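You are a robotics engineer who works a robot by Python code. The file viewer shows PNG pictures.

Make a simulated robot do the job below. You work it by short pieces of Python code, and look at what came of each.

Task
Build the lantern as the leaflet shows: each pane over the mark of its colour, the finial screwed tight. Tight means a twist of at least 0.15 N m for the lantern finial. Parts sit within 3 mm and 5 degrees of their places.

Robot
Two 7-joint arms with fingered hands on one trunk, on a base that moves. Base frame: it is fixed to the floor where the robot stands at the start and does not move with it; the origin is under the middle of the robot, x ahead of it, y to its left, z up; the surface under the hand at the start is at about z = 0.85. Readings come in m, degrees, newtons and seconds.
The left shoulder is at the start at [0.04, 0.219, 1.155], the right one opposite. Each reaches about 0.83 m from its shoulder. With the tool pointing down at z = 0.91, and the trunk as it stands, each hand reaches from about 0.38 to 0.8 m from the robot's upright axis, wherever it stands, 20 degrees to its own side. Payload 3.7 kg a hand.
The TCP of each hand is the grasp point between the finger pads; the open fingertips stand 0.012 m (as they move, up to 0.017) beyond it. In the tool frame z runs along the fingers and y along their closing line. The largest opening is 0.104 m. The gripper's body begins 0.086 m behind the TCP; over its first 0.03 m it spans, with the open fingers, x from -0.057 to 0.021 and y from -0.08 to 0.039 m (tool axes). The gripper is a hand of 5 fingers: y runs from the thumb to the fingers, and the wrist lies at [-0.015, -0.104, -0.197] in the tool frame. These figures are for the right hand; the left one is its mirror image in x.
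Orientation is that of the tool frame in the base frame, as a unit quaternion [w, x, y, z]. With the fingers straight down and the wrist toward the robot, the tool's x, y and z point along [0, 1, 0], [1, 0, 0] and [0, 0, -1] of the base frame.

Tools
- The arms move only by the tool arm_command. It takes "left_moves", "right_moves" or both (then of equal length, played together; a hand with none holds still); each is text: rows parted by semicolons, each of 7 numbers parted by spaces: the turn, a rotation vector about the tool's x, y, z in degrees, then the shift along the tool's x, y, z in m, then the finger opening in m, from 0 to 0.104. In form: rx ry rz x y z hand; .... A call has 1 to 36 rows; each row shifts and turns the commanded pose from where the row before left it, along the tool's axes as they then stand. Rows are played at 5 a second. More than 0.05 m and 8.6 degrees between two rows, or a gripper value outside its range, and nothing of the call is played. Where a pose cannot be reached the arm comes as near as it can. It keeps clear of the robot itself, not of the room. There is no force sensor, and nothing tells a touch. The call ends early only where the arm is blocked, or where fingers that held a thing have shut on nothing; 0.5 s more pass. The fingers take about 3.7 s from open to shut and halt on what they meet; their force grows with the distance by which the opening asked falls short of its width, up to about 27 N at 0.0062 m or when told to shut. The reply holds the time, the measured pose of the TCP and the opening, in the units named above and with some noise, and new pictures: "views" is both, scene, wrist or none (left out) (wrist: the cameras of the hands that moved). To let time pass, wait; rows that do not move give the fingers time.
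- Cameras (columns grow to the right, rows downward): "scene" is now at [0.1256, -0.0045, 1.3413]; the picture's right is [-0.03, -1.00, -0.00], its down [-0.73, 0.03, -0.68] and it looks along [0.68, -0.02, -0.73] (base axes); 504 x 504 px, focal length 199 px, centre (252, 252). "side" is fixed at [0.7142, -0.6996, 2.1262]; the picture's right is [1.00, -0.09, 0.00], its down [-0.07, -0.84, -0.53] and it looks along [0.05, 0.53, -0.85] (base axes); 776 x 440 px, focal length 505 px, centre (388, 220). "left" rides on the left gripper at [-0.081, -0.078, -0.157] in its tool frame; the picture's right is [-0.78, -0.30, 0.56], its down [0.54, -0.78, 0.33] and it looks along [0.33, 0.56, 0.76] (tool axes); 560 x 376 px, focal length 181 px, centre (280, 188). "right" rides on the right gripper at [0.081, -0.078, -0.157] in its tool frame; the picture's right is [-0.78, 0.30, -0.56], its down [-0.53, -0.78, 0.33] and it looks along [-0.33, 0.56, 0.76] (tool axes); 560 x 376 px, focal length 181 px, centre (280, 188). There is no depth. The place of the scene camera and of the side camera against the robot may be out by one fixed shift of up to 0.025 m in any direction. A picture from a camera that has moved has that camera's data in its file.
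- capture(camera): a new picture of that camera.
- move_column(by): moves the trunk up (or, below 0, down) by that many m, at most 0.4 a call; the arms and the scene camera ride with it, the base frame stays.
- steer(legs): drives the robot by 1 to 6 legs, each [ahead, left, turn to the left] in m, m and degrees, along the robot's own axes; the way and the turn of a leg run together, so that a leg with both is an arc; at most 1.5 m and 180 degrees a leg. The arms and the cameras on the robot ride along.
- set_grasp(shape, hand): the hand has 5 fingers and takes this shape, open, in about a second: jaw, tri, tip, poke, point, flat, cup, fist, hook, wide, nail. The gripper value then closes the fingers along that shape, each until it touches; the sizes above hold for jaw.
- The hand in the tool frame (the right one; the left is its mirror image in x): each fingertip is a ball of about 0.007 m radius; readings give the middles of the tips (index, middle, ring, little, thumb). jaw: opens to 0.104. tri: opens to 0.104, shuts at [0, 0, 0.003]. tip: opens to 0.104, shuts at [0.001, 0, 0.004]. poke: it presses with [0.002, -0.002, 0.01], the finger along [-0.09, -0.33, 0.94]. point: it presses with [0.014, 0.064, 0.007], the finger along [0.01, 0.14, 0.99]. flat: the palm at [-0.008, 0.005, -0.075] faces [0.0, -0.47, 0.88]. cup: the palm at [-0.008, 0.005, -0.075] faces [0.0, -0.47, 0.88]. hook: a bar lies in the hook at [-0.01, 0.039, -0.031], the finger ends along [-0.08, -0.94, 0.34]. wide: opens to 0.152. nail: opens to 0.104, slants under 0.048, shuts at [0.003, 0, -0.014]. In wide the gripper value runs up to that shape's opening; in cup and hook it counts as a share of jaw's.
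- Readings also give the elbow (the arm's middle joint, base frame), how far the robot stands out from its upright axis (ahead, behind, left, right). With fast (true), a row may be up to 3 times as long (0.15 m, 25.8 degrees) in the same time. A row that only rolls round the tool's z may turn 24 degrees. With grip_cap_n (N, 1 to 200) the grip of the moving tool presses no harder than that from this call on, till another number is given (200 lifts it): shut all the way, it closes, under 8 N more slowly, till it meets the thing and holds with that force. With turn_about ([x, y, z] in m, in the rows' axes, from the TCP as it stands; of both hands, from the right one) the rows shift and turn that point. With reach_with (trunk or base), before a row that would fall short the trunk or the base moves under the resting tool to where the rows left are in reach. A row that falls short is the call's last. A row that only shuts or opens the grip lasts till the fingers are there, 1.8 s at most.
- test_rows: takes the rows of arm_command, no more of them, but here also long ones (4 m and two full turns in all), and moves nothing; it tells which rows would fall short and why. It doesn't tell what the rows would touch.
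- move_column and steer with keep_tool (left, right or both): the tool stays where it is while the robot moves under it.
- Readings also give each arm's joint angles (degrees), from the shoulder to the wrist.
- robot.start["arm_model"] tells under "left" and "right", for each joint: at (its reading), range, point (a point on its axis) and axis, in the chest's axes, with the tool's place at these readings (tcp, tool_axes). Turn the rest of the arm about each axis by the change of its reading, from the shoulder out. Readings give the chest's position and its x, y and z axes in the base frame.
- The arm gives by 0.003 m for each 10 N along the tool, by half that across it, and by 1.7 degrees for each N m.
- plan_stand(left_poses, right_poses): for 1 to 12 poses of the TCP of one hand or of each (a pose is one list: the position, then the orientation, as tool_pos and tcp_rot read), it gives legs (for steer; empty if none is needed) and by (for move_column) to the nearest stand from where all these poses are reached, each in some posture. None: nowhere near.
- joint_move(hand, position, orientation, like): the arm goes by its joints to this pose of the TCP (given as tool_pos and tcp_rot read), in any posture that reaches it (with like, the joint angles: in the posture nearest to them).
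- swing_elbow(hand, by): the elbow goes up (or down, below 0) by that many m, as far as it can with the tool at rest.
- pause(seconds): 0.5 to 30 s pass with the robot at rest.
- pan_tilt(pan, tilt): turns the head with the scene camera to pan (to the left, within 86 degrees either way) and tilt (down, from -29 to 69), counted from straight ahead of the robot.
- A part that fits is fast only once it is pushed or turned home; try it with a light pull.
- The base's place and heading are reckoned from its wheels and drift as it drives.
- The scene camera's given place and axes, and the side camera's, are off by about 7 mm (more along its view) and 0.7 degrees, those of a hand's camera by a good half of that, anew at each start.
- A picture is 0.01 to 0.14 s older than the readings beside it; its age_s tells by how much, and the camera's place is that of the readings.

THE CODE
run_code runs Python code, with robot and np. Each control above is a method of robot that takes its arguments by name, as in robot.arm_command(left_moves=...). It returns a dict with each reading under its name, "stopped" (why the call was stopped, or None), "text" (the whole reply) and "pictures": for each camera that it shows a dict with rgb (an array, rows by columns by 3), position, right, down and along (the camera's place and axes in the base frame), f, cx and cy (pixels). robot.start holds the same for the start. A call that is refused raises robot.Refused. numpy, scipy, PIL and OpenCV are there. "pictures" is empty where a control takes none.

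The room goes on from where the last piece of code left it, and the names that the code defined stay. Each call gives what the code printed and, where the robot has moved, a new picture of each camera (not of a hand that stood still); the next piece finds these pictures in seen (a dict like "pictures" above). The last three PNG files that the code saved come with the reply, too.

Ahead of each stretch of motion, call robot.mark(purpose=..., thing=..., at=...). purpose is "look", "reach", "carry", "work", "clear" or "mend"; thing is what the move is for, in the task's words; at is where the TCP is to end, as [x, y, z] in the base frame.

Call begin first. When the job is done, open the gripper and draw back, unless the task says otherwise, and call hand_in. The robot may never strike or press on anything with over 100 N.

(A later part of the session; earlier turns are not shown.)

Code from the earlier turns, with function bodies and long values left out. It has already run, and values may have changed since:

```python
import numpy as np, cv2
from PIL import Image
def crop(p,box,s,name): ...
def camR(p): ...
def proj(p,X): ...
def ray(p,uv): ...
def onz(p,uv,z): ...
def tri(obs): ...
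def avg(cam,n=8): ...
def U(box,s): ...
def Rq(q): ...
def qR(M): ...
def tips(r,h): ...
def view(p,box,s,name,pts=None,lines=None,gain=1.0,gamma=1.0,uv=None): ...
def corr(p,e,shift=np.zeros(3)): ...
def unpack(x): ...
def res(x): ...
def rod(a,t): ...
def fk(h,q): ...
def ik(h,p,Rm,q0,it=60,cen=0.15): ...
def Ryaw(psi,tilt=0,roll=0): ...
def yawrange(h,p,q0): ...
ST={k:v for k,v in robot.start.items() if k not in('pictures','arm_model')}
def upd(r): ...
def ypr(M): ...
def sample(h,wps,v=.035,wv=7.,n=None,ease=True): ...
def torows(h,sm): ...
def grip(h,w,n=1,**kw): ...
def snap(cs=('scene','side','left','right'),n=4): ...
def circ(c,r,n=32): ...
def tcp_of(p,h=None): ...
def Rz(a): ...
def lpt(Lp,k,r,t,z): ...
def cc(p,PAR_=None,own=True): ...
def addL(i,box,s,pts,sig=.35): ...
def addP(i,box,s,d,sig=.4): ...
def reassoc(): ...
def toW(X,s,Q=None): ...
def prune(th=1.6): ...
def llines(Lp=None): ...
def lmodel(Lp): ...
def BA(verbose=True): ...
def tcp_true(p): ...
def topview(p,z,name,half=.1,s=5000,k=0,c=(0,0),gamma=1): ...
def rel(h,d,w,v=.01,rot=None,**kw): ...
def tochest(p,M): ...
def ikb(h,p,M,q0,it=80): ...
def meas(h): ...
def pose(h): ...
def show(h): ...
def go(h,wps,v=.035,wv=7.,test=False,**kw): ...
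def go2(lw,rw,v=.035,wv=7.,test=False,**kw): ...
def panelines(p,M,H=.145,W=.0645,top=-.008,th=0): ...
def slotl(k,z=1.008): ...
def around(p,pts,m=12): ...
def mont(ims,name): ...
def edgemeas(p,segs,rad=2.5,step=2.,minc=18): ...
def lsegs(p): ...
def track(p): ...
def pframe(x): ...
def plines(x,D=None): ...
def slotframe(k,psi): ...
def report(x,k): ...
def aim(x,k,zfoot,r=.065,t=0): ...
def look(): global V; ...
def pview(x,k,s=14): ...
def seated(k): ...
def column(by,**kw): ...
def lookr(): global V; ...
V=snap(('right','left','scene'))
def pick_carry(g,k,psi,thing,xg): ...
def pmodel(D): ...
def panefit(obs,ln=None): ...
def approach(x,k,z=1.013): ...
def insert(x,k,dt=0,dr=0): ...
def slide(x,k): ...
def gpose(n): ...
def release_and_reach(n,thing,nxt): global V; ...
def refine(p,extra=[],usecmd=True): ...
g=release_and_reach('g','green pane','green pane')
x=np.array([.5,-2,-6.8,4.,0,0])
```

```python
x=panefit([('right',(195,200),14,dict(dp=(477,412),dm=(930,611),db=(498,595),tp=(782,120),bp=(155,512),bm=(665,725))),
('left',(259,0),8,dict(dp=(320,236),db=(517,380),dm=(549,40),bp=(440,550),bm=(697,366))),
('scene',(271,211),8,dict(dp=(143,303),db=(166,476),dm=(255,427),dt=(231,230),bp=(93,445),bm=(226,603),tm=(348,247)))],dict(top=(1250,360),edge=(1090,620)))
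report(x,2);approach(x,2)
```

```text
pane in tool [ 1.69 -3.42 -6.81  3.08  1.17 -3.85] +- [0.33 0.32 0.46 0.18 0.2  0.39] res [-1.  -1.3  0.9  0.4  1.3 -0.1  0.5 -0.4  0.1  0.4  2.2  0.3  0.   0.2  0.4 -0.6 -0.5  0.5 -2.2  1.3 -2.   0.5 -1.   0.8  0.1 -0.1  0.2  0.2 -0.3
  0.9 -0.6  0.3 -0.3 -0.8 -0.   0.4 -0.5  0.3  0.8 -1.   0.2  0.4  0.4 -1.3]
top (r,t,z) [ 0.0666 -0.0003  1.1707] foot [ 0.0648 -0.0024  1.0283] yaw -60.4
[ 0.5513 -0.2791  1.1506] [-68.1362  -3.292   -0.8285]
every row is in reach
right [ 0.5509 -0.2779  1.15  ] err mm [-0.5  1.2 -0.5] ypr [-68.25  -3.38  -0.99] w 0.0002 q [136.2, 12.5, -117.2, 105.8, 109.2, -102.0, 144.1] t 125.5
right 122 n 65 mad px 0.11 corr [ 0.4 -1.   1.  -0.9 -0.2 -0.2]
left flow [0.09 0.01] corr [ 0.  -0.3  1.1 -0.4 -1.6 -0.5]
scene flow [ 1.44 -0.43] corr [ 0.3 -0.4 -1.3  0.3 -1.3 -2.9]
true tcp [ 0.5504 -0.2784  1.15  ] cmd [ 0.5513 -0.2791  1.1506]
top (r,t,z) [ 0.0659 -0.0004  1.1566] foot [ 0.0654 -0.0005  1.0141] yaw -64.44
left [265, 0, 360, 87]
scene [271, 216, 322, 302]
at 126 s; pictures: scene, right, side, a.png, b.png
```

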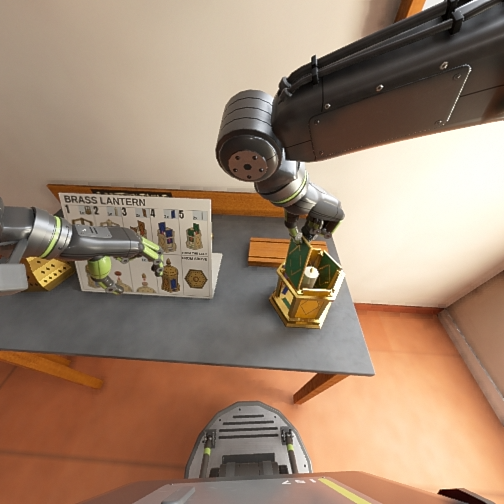

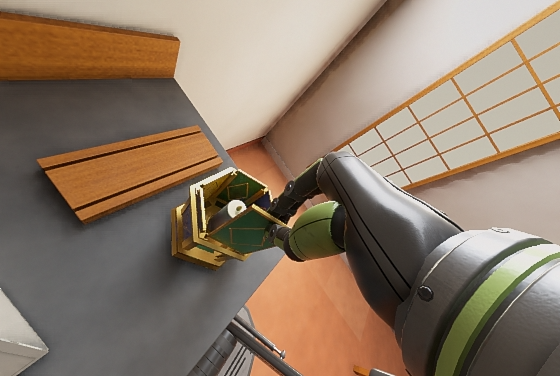

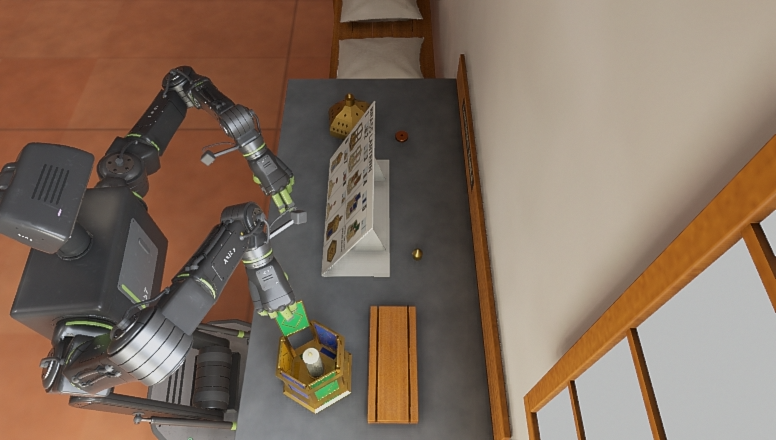

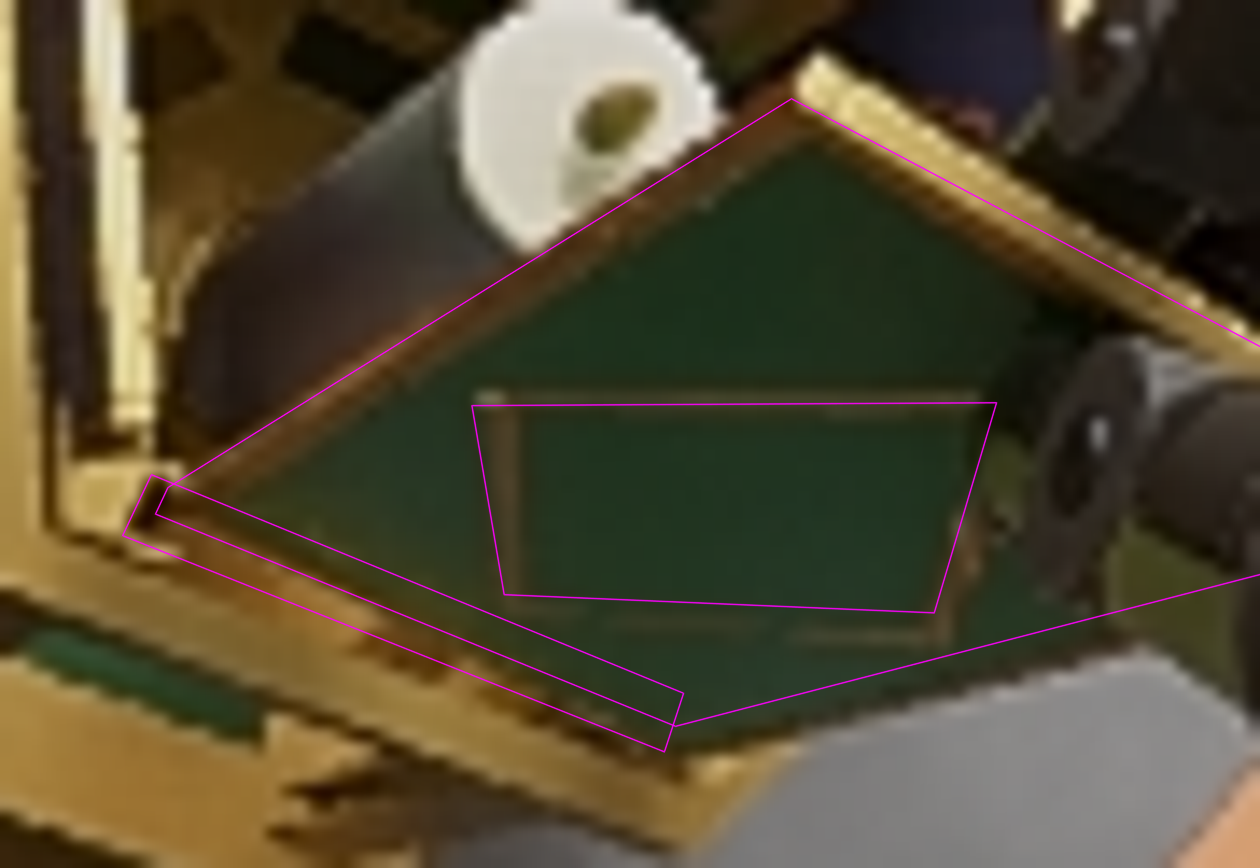

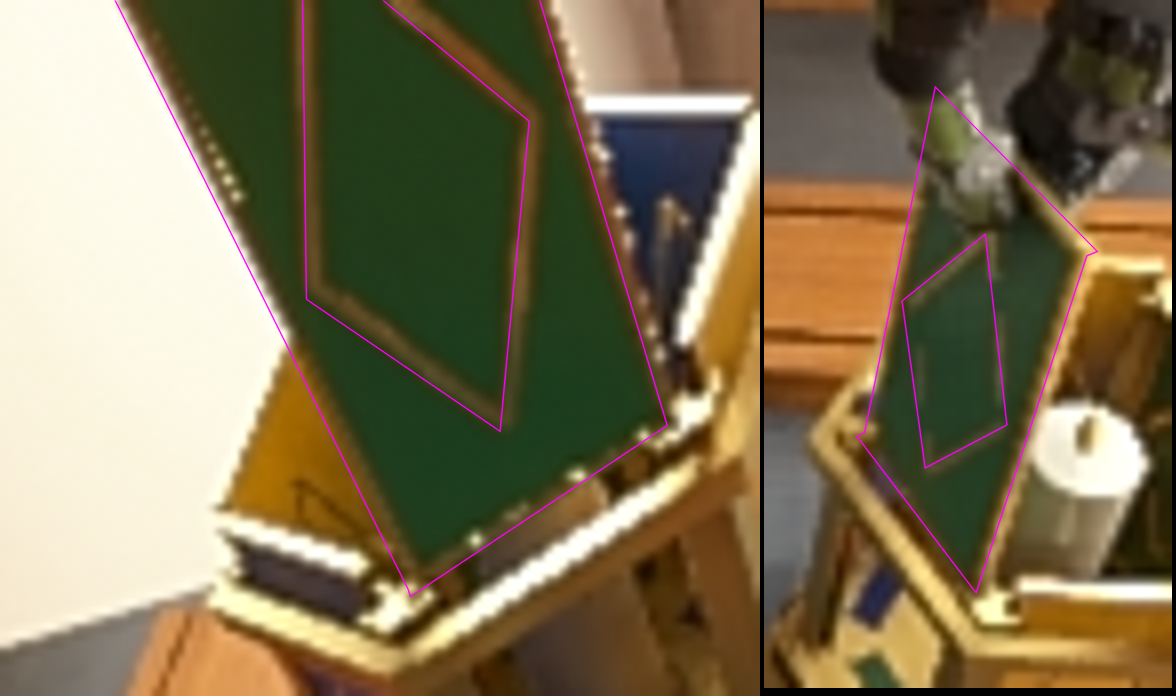

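```python
x=panefit([('right',(195,200),14,dict(dp=(497,400),dm=(940,640),db=(515,612),tp=(808,72),bp=(172,505),bm=(672,765))),
('left',(265,0),8,dict(dp=(318,290),db=(508,428),dm=(538,112),bp=(418,583),bm=(672,420))),
('scene',(271,216),8,dict(dp=(147,302),db=(162,470),dm=(238,425),dt=(224,235),tm=(324,255),bm=(208,592)))],dict(top=(1250,355),edge=(1130,645)))
report(x,2);p,M=aim(x,2,1.0115);go('right',[(p,M,0)],v=.003,wv=2)
look();report(x,2);pview(x,2)
```

```text
pane in tool [ 1.17 -2.67 -7.46  3.95  0.48  1.07] +- [0.37 0.35 0.51 0.2  0.23 0.49] res [-0.8 -1.7  0.1  0.2  0.1 -0.6  0.7  1.   1.2  0.6  1.4  0.3 -1.9 -0.2 -0.4 -0.3 -0.6  1.3 -0.6  1.   1.2  1.4 -0.3 -0.3 -0.2  0.3  0.   0.7  0.1
 -0.3 -0.2 -0.1 -0.8  1.8  0.   0.7  0.6 -0.7 -0.4  0.5  0.2  0.4]
top (r,t,z) [0.0652 0.0002 1.1573] foot [0.0668 0.0012 1.0148] yaw -69.39
right [ 0.5524 -0.2795  1.1477] err mm [ 0.4 -0.2  0.4] ypr [-62.9   -3.97  -0.64] w 0.0002 q [136.4, 13.6, -116.7, 108.6, 106.1, -100.4, 141.5] t 126.8
right 125 n 64 mad px 0.12 corr [-0.3  0.6  0.2 -1.3 -0.  -0.3]
left flow [ 0.1 -0. ] corr [ 0.4  0.2 -0.2 -0.2 -0.3 -1.7]
scene flow [ 1.29 -0.5 ] corr [ 0.2 -0.3 -0.9  0.2 -0.8 -2.7]
true tcp [ 0.5512 -0.2792  1.1472] cmd [ 0.552  -0.2793  1.1473]
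top (r,t,z) [0.0643 0.0002 1.1544] foot [0.0644 0.0005 1.0119] yaw -64.03
left [266, 0, 360, 87]
scene [271, 217, 323, 302]
at 127 s; pictures: scene, right, side, a.png, b.png
```

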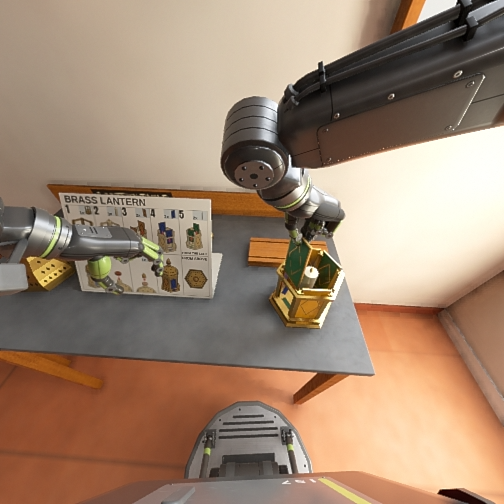

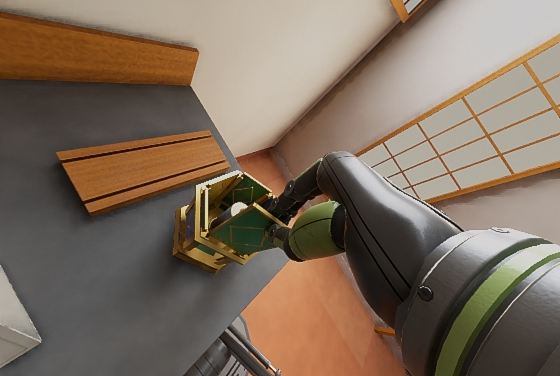

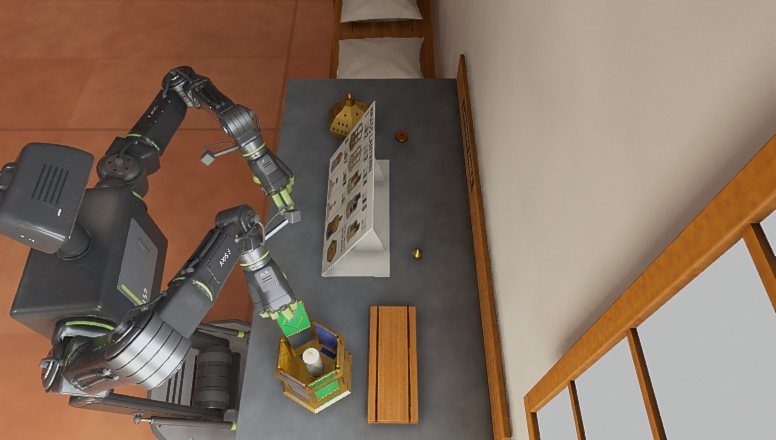

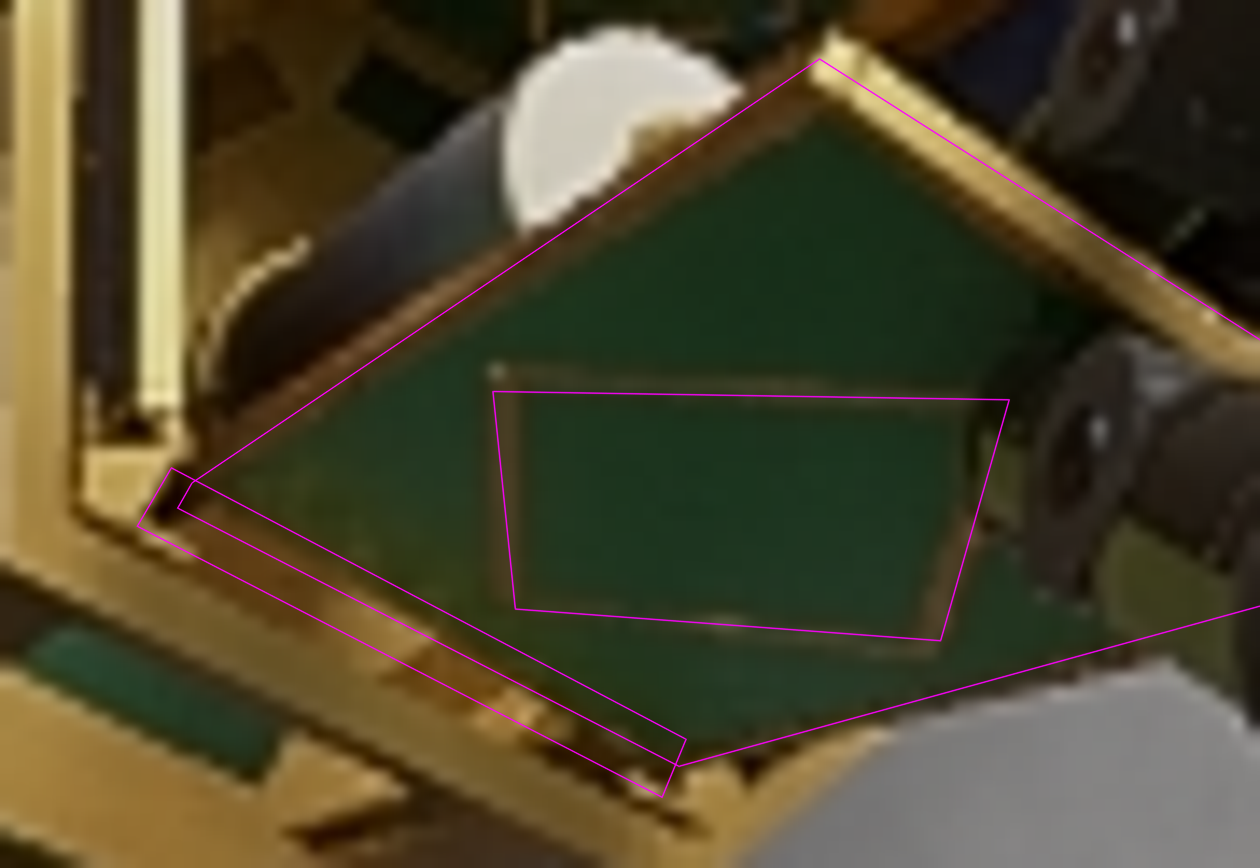

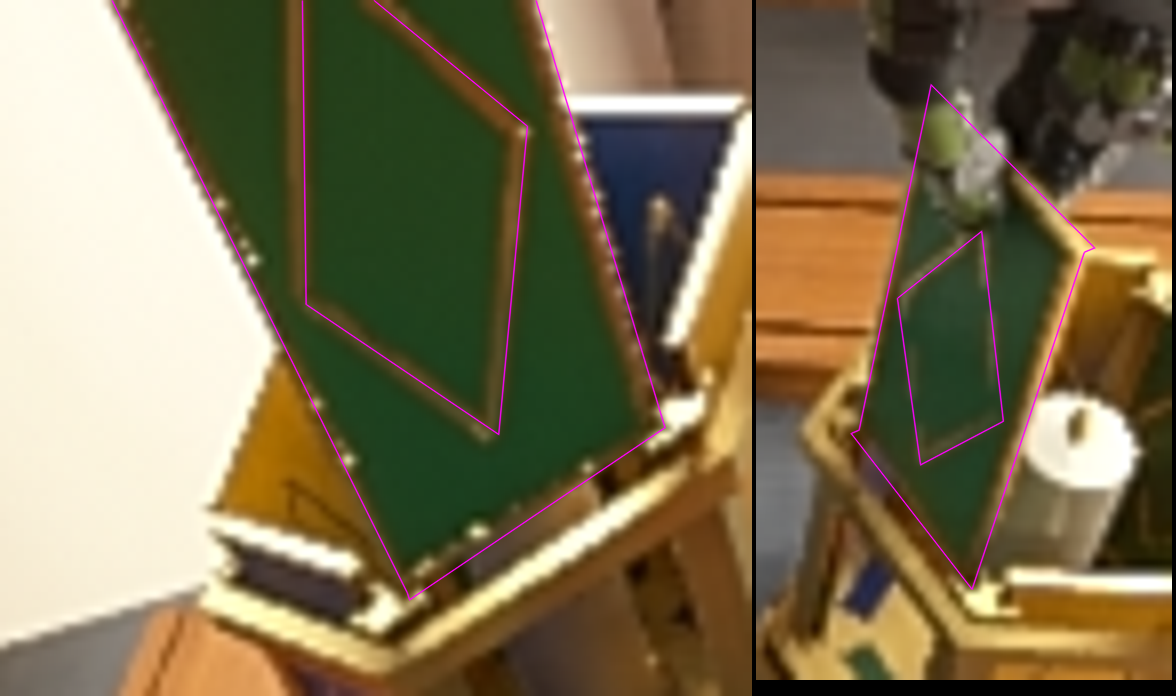

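```python
ims=[view(cc(V['right']),(195,200,285,262),7,None,lines=plines(x),gamma=.7)];print(ST['right_fingertips'])
for i in range(3):
    upd(robot.pause(seconds=.5));print(ST['time'],ST['right_fingertips']);look()
    ims.append(view(cc(V['right']),(195,200,285,262),7,None,lines=plines(x),gamma=.7))
Image.fromarray(np.vstack([np.hstack(ims[:2]),np.hstack(ims[2:])])).save('c.png');pview(x,2)
```

```text
[[0.0067, 0.0036, 0.0035], [-0.0072, 0.0029, 0.0027], [-0.0248, -0.0038, -0.065], [-0.0368, -0.006, -0.0713], [0.002, -0.0099, 0.0027]]
127.3 [[0.0067, 0.0036, 0.0035], [-0.0072, 0.0029, 0.0027], [-0.0248, -0.0038, -0.065], [-0.0368, -0.006, -0.0713], [0.002, -0.0099, 0.0027]]
right 128 n 63 mad px 0.13 corr [-0.3  0.6  0.3 -1.2 -0.  -0.4]
left flow [0.11 0.01] corr [ 0.5  0.3 -0.3 -0.2 -0.4 -1.6]
scene flow [ 1.28 -0.42] corr [ 0.2 -0.3 -1.1  0.5 -1.  -2.2]
true tcp [ 0.5512 -0.2792  1.1472] cmd [ 0.552  -0.2793  1.1473]
127.8 [[0.009, 0.0047, 0.0045], [-0.0072, 0.0029, 0.0027], [-0.0248, -0.0038, -0.065], [-0.0368, -0.006, -0.0713], [0.002, -0.0099, 0.0027]]
right 131 n 64 mad px 0.13 corr [-0.2  0.6  0.2 -1.3 -0.  -0.4]
left flow [0.06 0.02] corr [ 0.4  0.1 -0.4 -0.6 -0.3 -1.4]
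scene flow [ 1.33 -0.44] corr [ 0.3 -0.4 -1.1  0.4 -0.9 -2.2]
true tcp [ 0.5512 -0.2792  1.147 ] cmd [ 0.552  -0.2793  1.1473]
128.3 [[0.0091, 0.0051, 0.0047], [-0.0135, 0.0019, 0.0023], [-0.0248, -0.0038, -0.065], [-0.0368, -0.006, -0.0713], [-0.0002, -0.0094, 0.0034]]
right 134 n 71 mad px 0.14 corr [-0.3  0.7  0.2 -1.2 -0.  -0.3]
left flow [0.12 0.04] corr [ 0.4  0.3 -0.4 -0.4 -0.4 -1.5]
scene flow [ 1.34 -0.48] corr [ 0.3 -0.4 -1.1  0.2 -1.1 -2.4]
true tcp [ 0.5513 -0.2792  1.147 ] cmd [ 0.552  -0.2793  1.1473]
left [266, 0, 360, 87]
scene [271, 217, 323, 302]
at 128 s; pictures: scene, side, c.png, a.png, b.png
```

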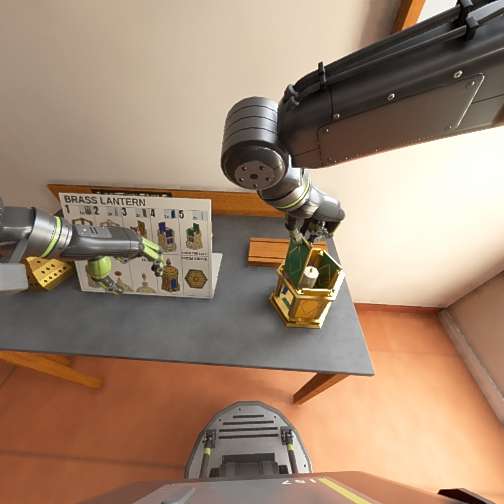

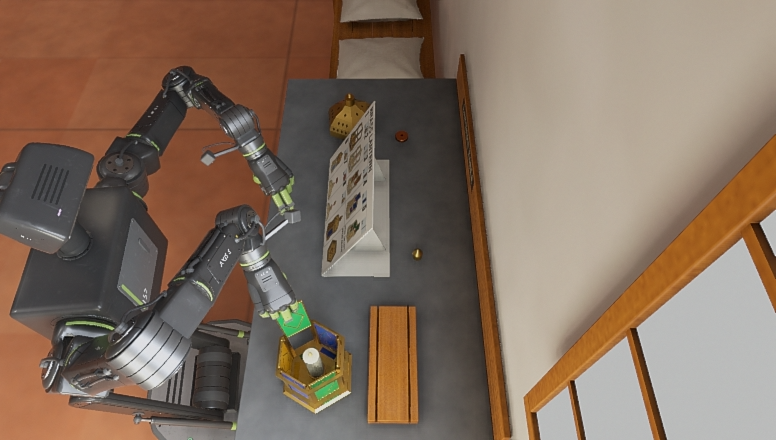

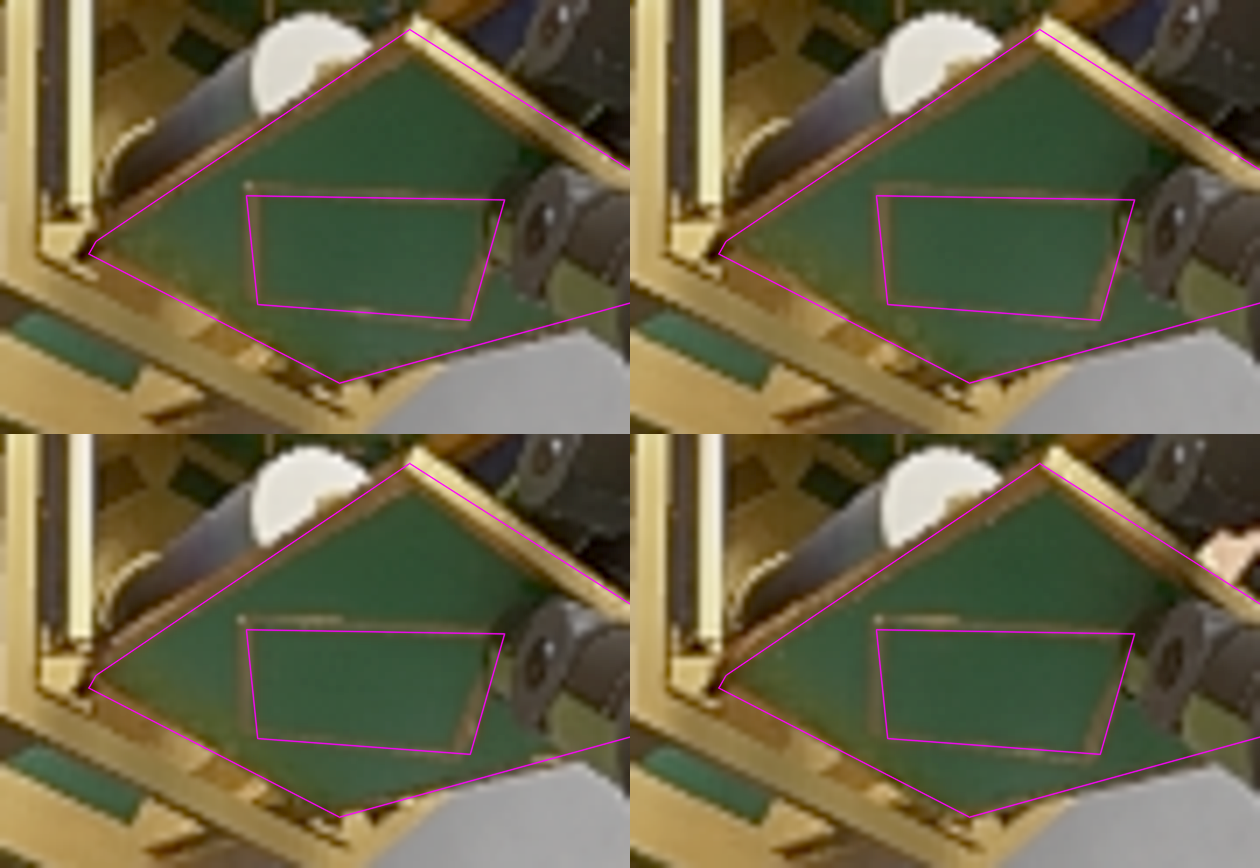

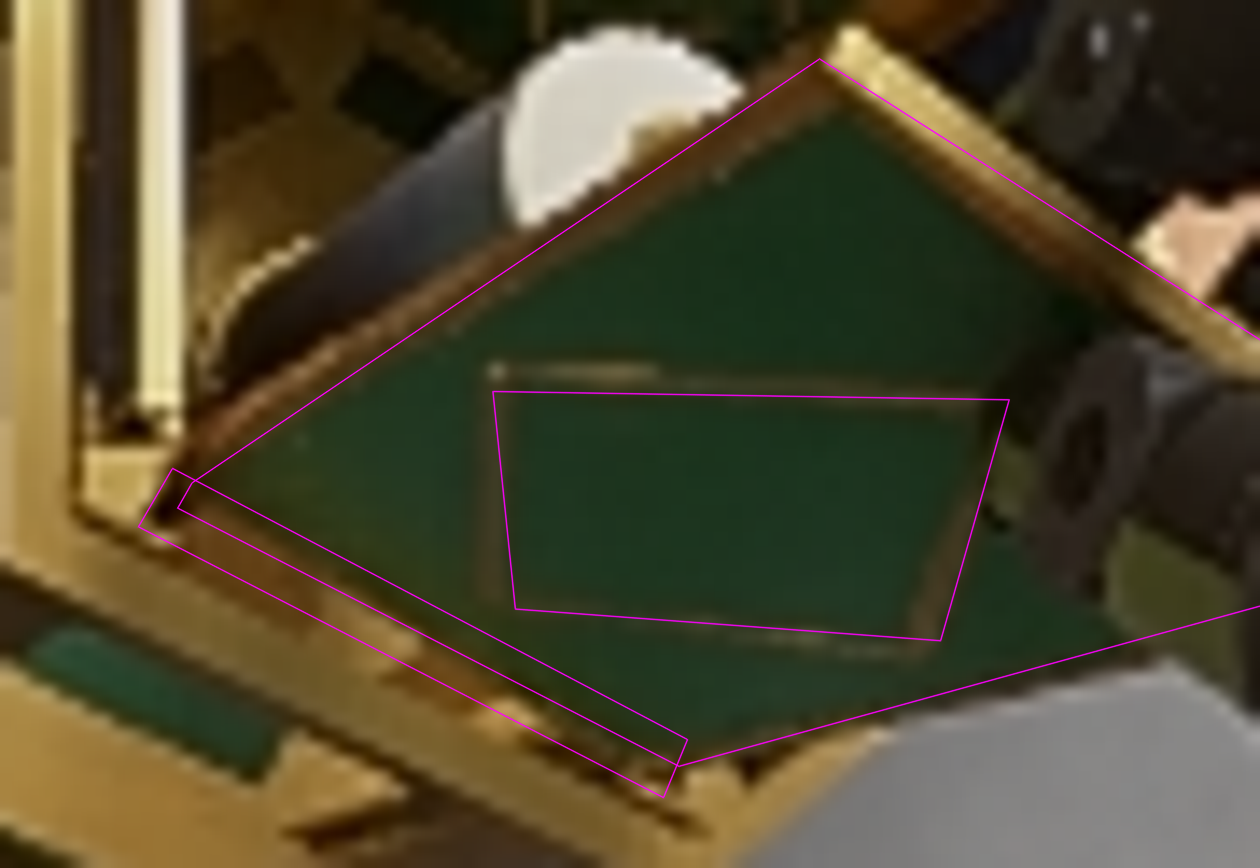

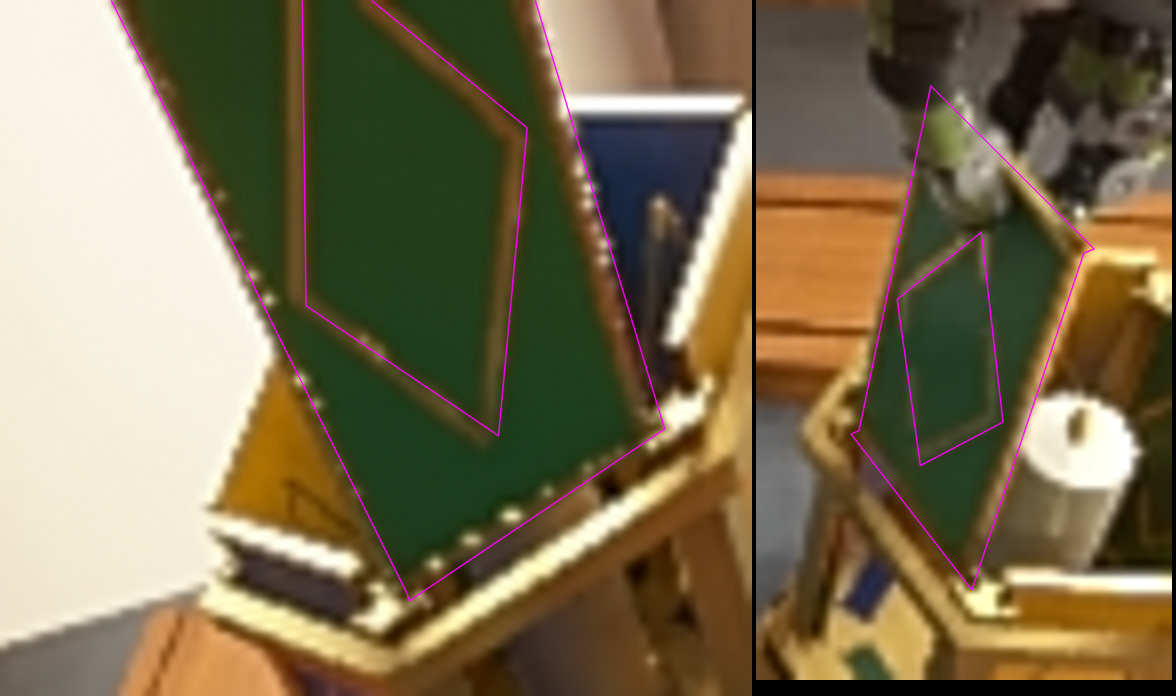

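```python
x=panefit([('right',(195,200),14,dict(dp=(495,370),dm=(918,660),db=(490,598),tp=(838,45),bp=(172,462),bm=(640,772))),
('left',(266,0),8,dict(dp=(293,302),db=(487,443),dm=(519,141),bp=(400,586),bm=(650,432))),
('scene',(271,217),8,dict(dp=(143,296),db=(160,463),dm=(240,420),tm=(326,255),bm=(208,585)))],dict(top=(1250,365),edge=(1150,660)))
report(x,2);p,M=aim(x,2,1.0115);print(p,ypr(M))
go('right',[(p,M,0),(p-[0,0,.002],M,0,.002),(p-[0,0,.009],M,0)],v=.004,wv=3)
look();report(x,2);pview(x,2);print(ST['right_fingertips'])
```

```text
pane in tool [ 0.8  -3.04 -7.84  3.74  1.69  6.08] +- [0.33 0.36 0.54 0.21 0.2  0.45] res [-0.2 -1.9  0.1 -1.   1.2 -0.6  0.1  0.4 -0.4  1.   1.   0.6  0.8 -0.2 -0.  -0.3  0.7 -0.2 -1.2  2.3  0.8  2.9  0.4 -1.  -0.  -1.  -0.7  0.3 -0.8
  0.5 -1.2  0.1 -0.3  0.3  0.4 -0.8 -0.7  0.5  0.6  2. ]
top (r,t,z) [0.0646 0.0005 1.1546] foot [ 0.0641 -0.0026  1.0121] yaw -69.01
[ 0.5523 -0.2787  1.1467] [-58.2663  -3.6583  -1.5721]
right [ 0.5508 -0.2795  1.1445] err mm [-1.5 -0.8  6.8] ypr [-58.61  -3.78  -1.51] w 0.0002 q [135.8, 14.6, -116.2, 110.0, 103.9, -99.4, 138.3] t 129.9
right 137 n 67 mad px 0.1 corr [-1.3  0.5  2.5 -0.1  1.2 -0.2]
left flow [-0.04  0.05] corr [-1.4  0.7  1.   0.4 -0.5 -0.9]
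scene flow [ 1.22 -0.89] corr [ 0.1 -0.2 -0.1  0.3 -0.8 -1.8]
true tcp [ 0.5508 -0.2798  1.1417] cmd [ 0.5523 -0.2787  1.1377]
top (r,t,z) [0.0644 0.0013 1.1493] foot [0.0641 0.0004 1.0068] yaw -64.74
left [268, 0, 360, 88]
scene [271, 219, 322, 301]
[[0.0089, 0.0055, 0.0041], [-0.0113, 0.005, 0.0042], [-0.0248, -0.0038, -0.065], [-0.0368, -0.006, -0.0713], [-0.0017, -0.0076, 0.0022]]
at 130 s; pictures: scene, right, side, a.png, b.png
```

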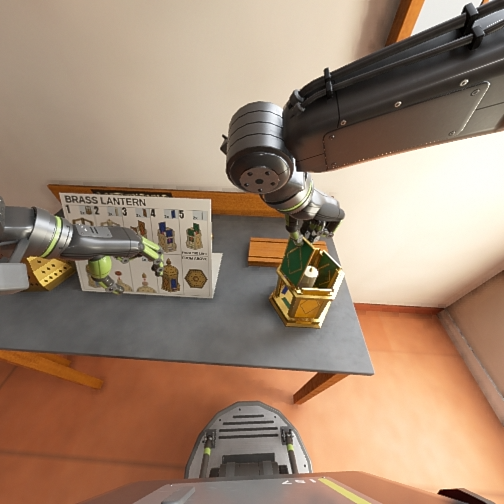

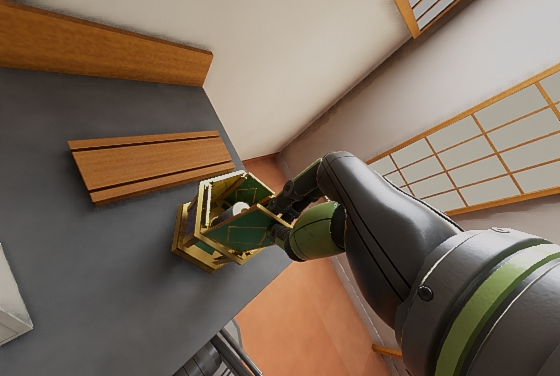

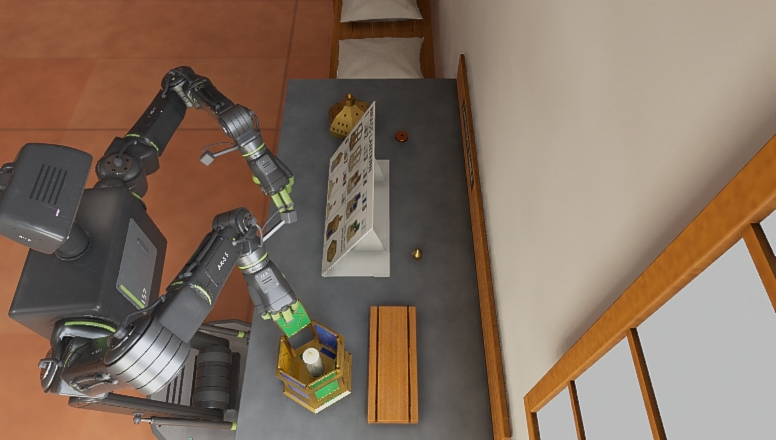

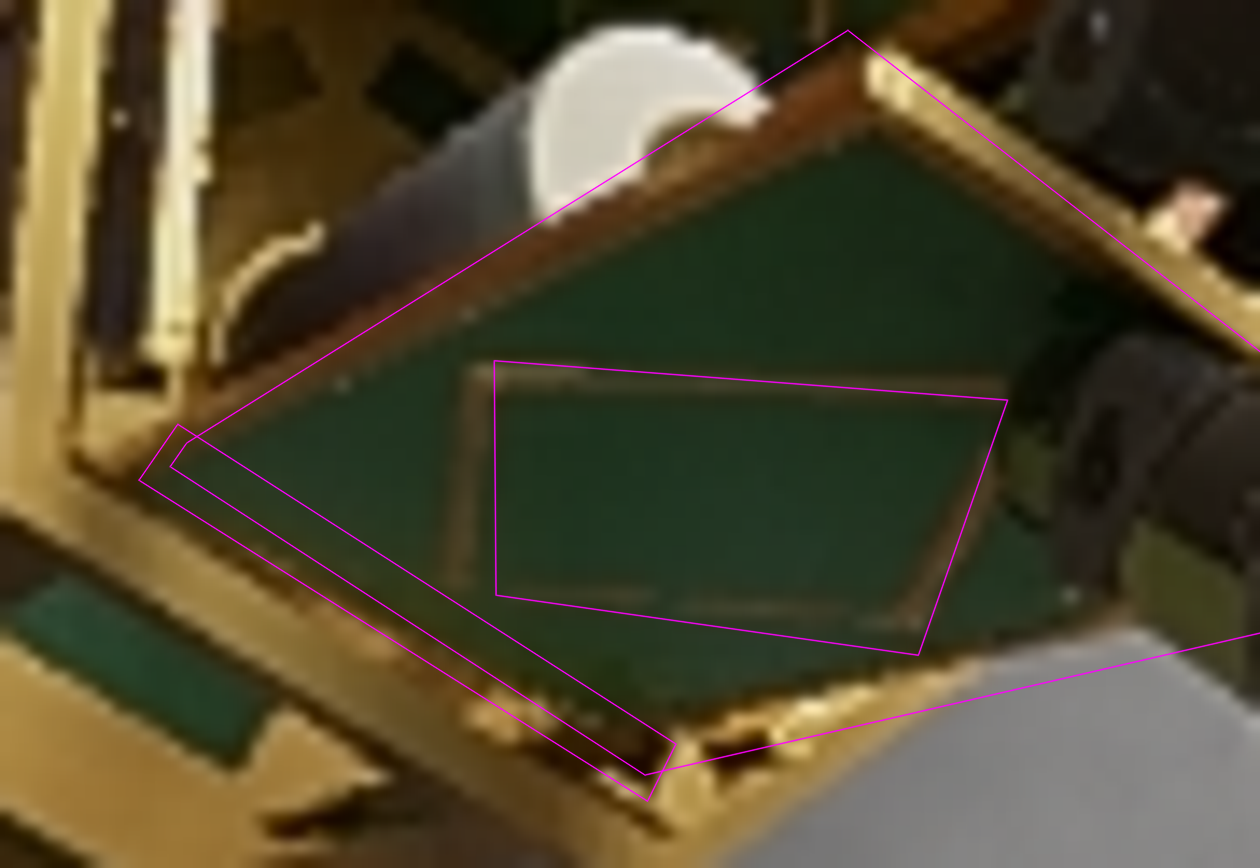

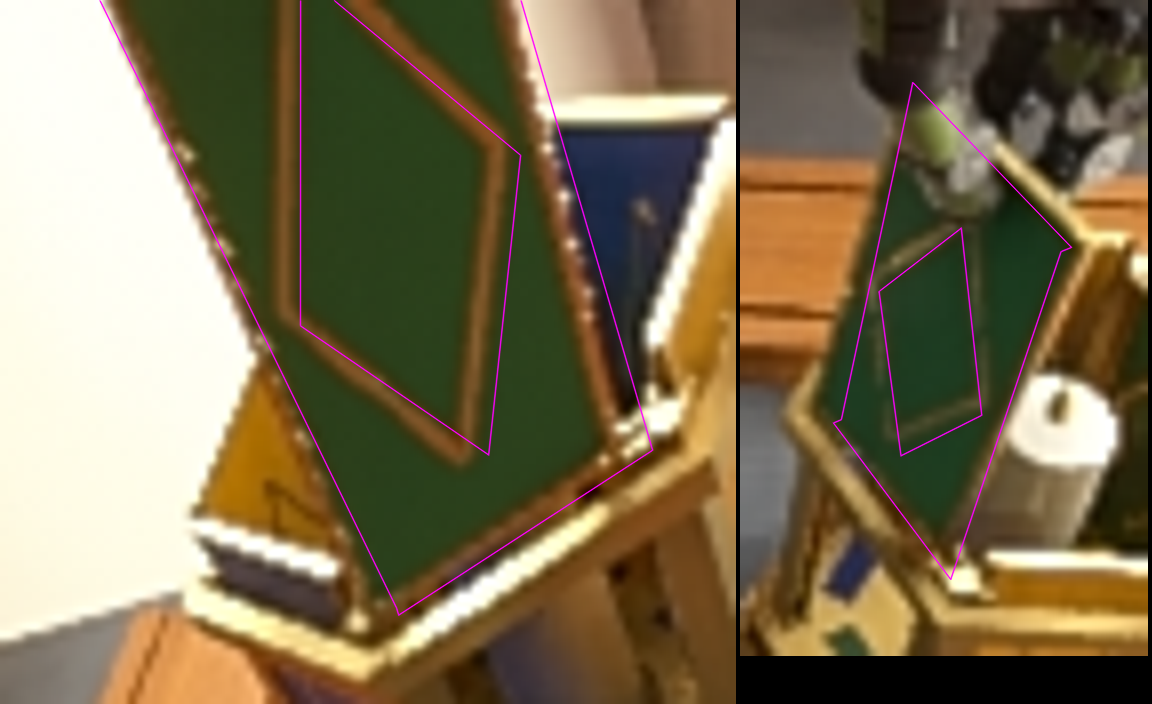

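```python
robot.mark(purpose='mend',thing='green pane',at=[.552,-.279,1.15])
rel('right',[0,0,.0125],0,v=.006)
x=x+[-2,0,0,0,4,-2]
look();report(x,2);pview(x,2);print(ST['right_fingertips'])
view(V['right'],(195,200,285,262),14,'c.png',gamma=.65);
```

```text
right [ 0.5514 -0.2794  1.1495] err mm [-1.  -0.7 -0.7] ypr [-58.57  -3.57  -1.71] w 0.0002 q [136.4, 14.9, -115.7, 109.7, 104.6, -100.0, 137.6] t 131.2
right 140 n 66 mad px 0.16 corr [ 0.5  0.6 -0.6 -1.5  0.3 -0.4]
left flow [0.1  0.03] corr [ 1.  -0.4 -0.8  0.4  0.2 -0.4]
scene flow [ 1.32 -0.48] corr [ 0.2 -0.4 -1.2  0.6 -0.8 -2.4]
true tcp [ 0.5506 -0.2791  1.1495] cmd [ 0.5523 -0.2787  1.1502]
top (r,t,z) [0.0649 0.0031 1.1572] foot [ 0.066  -0.0069  1.015 ] yaw -62.61
left [265, 0, 360, 87]
scene [270, 216, 324, 302]
[[0.0095, 0.0035, 0.0041], [-0.0111, 0.0039, 0.004], [-0.0248, -0.0038, -0.065], [-0.0368, -0.006, -0.0713], [-0.0008, -0.0093, 0.0023]]
at 131 s; pictures: scene, right, side, a.png, b.png, c.png
```

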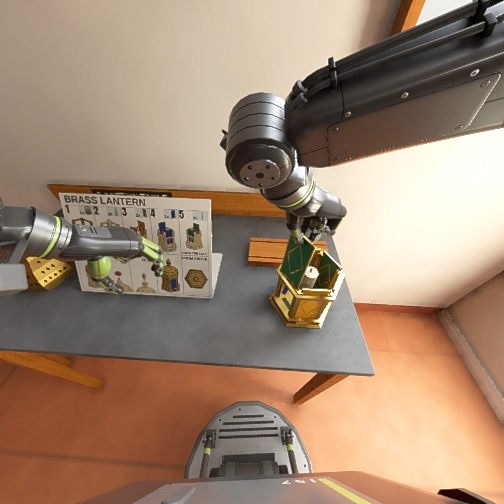

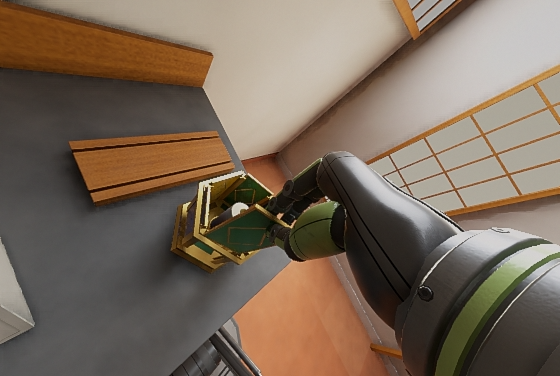

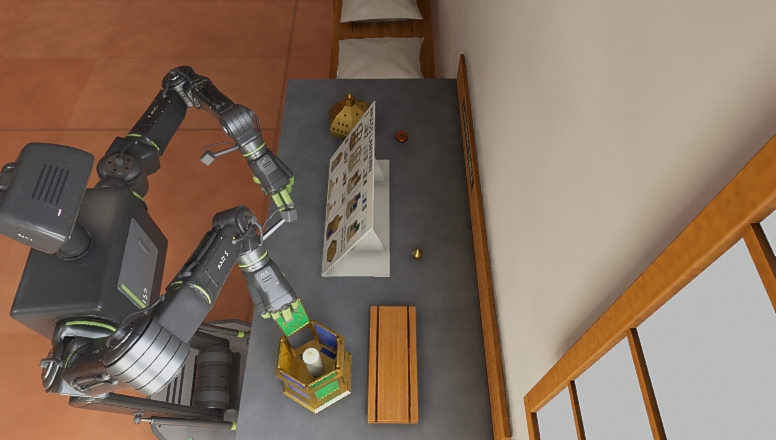

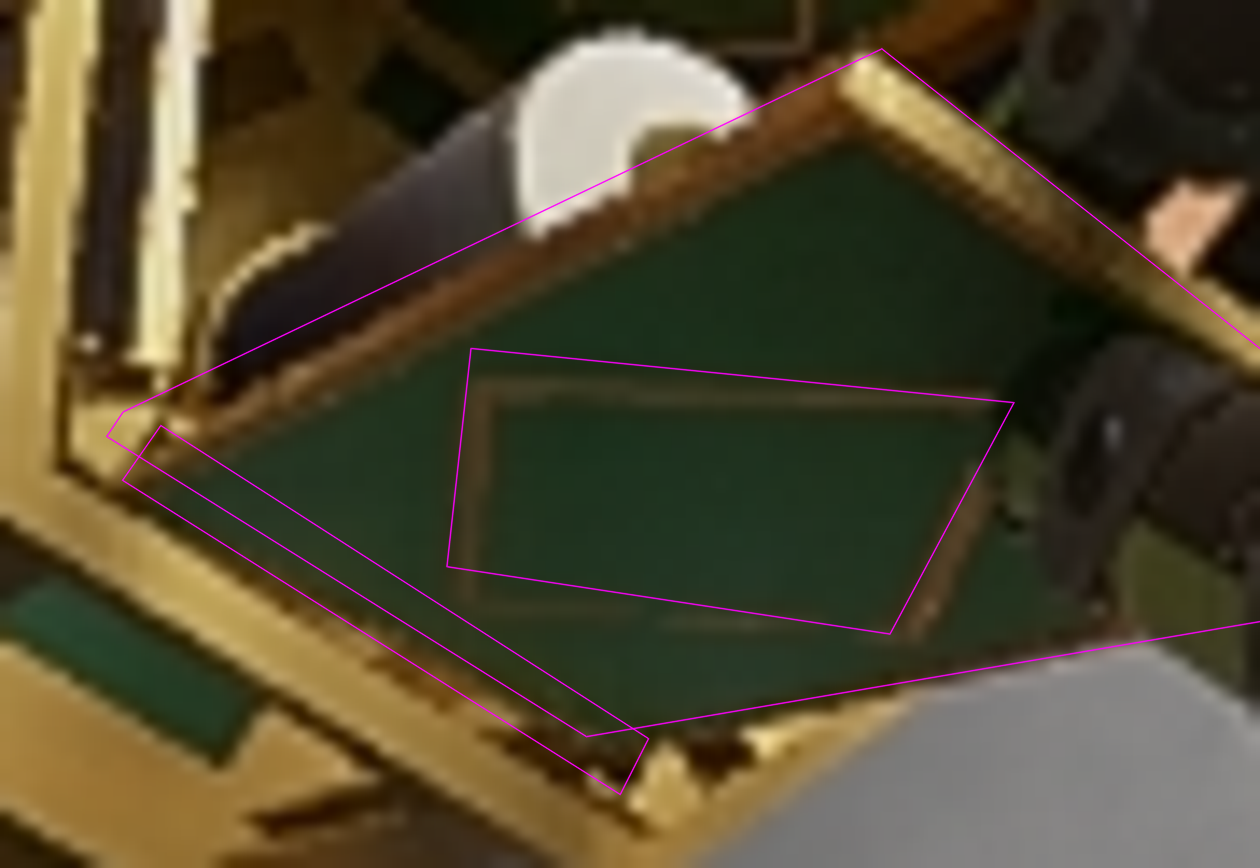

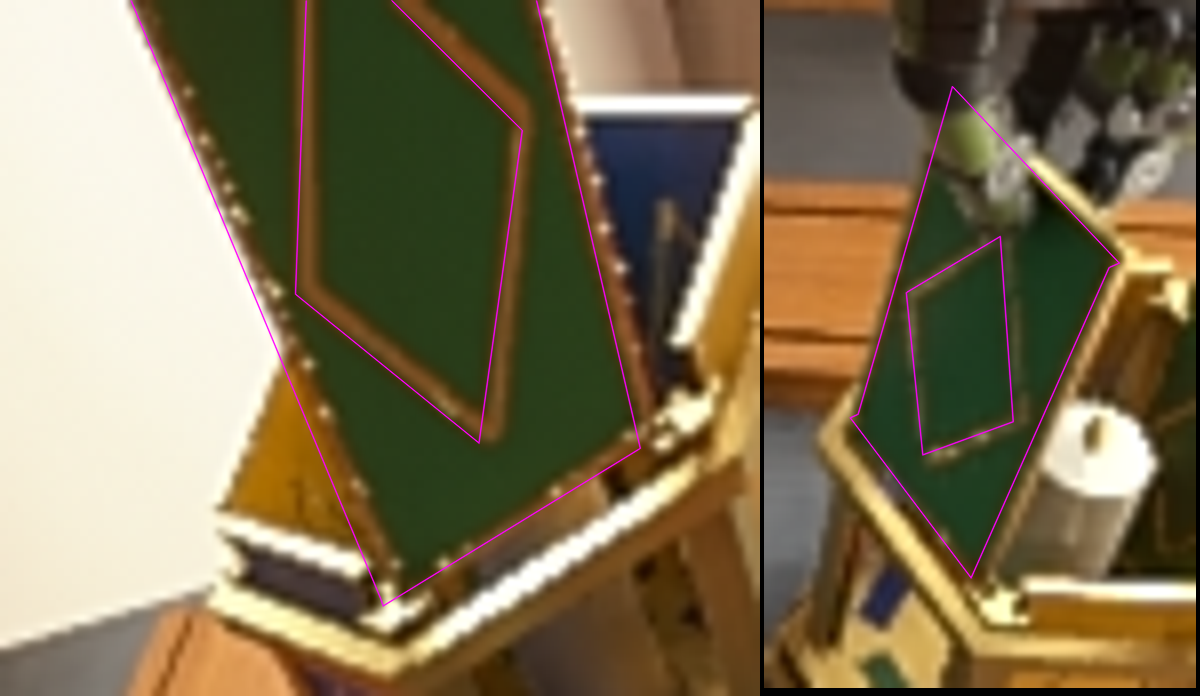

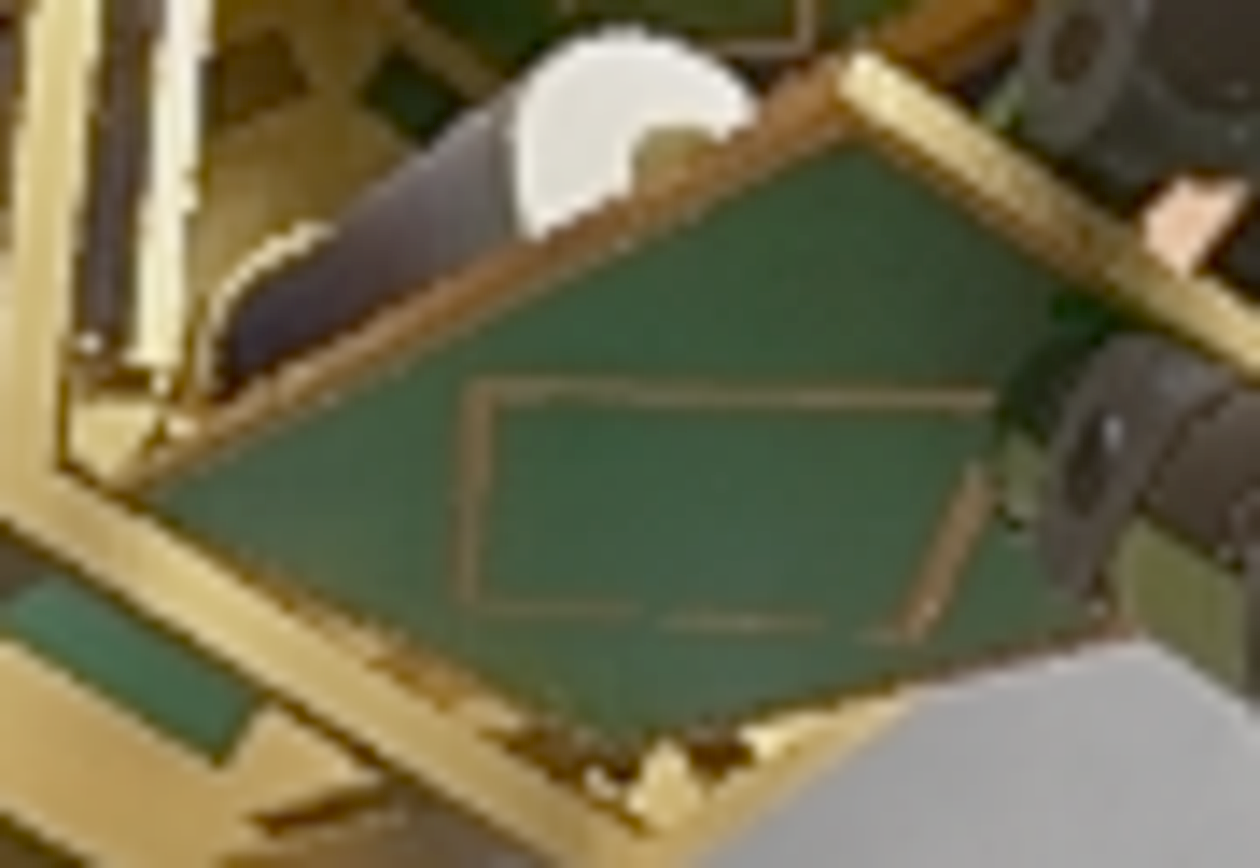

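```python
x=panefit([('right',(195,200),14,dict(dp=(474,388),dm=(908,640),db=(465,603),tp=(848,72),bp=(118,493),bm=(618,758))),
('left',(265,0),8,dict(dp=(307,284),db=(492,437),dm=(522,112),bp=(400,592),bm=(657,430))),
('scene',(270,216),8,dict(dp=(146,295),db=(166,462),dm=(260,418),dt=(242,232),bp=(93,424),bm=(214,588),tm=(360,252)))],dict(top=(1250,350),edge=(1130,635)))
report(x,2);p,M=aim(x,2,1.0125,t=.0005);print(p,ypr(M))
go('right',[(p,M,0)],v=.002,wv=1.5)
look();report(x,2);pview(x,2);print(ST['right_fingertips'])
view(V['right'],(195,200,285,262),14,'c.png',gamma=.65);
```

```text
pane in tool [-0.09 -2.64 -8.82  4.8   3.75  0.98] +- [0.32 0.38 0.54 0.19 0.18 0.41] res [-0.4 -1.4  1.1 -0.5  0.4 -0.7  0.3  0.3 -0.1 -0.2  0.5  0.2 -0.7  2.1  0.3 -0.5  0.9  0.5  0.5  3.  -0.1  0.1 -1.6  0.8 -1.2  0.4 -1.1  0.7 -1.3
  0.3 -2.1  1.8  0.2 -0.4 -0.9  0.2  0.9 -0.6 -0.  -0.7 -1.5  0.6  1.3  0.3]
top (r,t,z) [0.0647 0.0019 1.1582] foot [ 0.0683 -0.0028  1.0158] yaw -59.58
[ 0.5531 -0.2782  1.1472] [-62.7988  -4.9036  -3.6207]
right [ 0.553  -0.2798  1.147 ] err mm [-0.1 -1.5 -0.2] ypr [-62.85  -4.68  -3.8 ] w 0.0002 q [135.3, 12.3, -116.7, 106.0, 107.0, -102.7, 138.8] t 132.8
right 143 n 70 mad px 0.12 corr [-0.2  0.  -0.3 -0.9  0.3 -0.3]
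left flow [0.1  0.01] corr [ 1.  -0.3 -1.3  0.2 -0.2 -0.6]
scene flow [ 1.44 -0.39] corr [ 0.1 -0.4 -1.6  0.6 -1.2 -3. ]
true tcp [ 0.5521 -0.2791  1.1469] cmd [ 0.5531 -0.2782  1.1472]
top (r,t,z) [0.0642 0.0001 1.1554] foot [0.0645 0.0002 1.013 ] yaw -64.01
left [265, 0, 360, 87]
scene [271, 217, 323, 302]
[[0.009, 0.004, 0.0042], [-0.0111, 0.0039, 0.004], [-0.0248, -0.0038, -0.065], [-0.0368, -0.006, -0.0713], [-0.0008, -0.0093, 0.0023]]
at 133 s; pictures: scene, right, side, a.png, b.png, c.png
```

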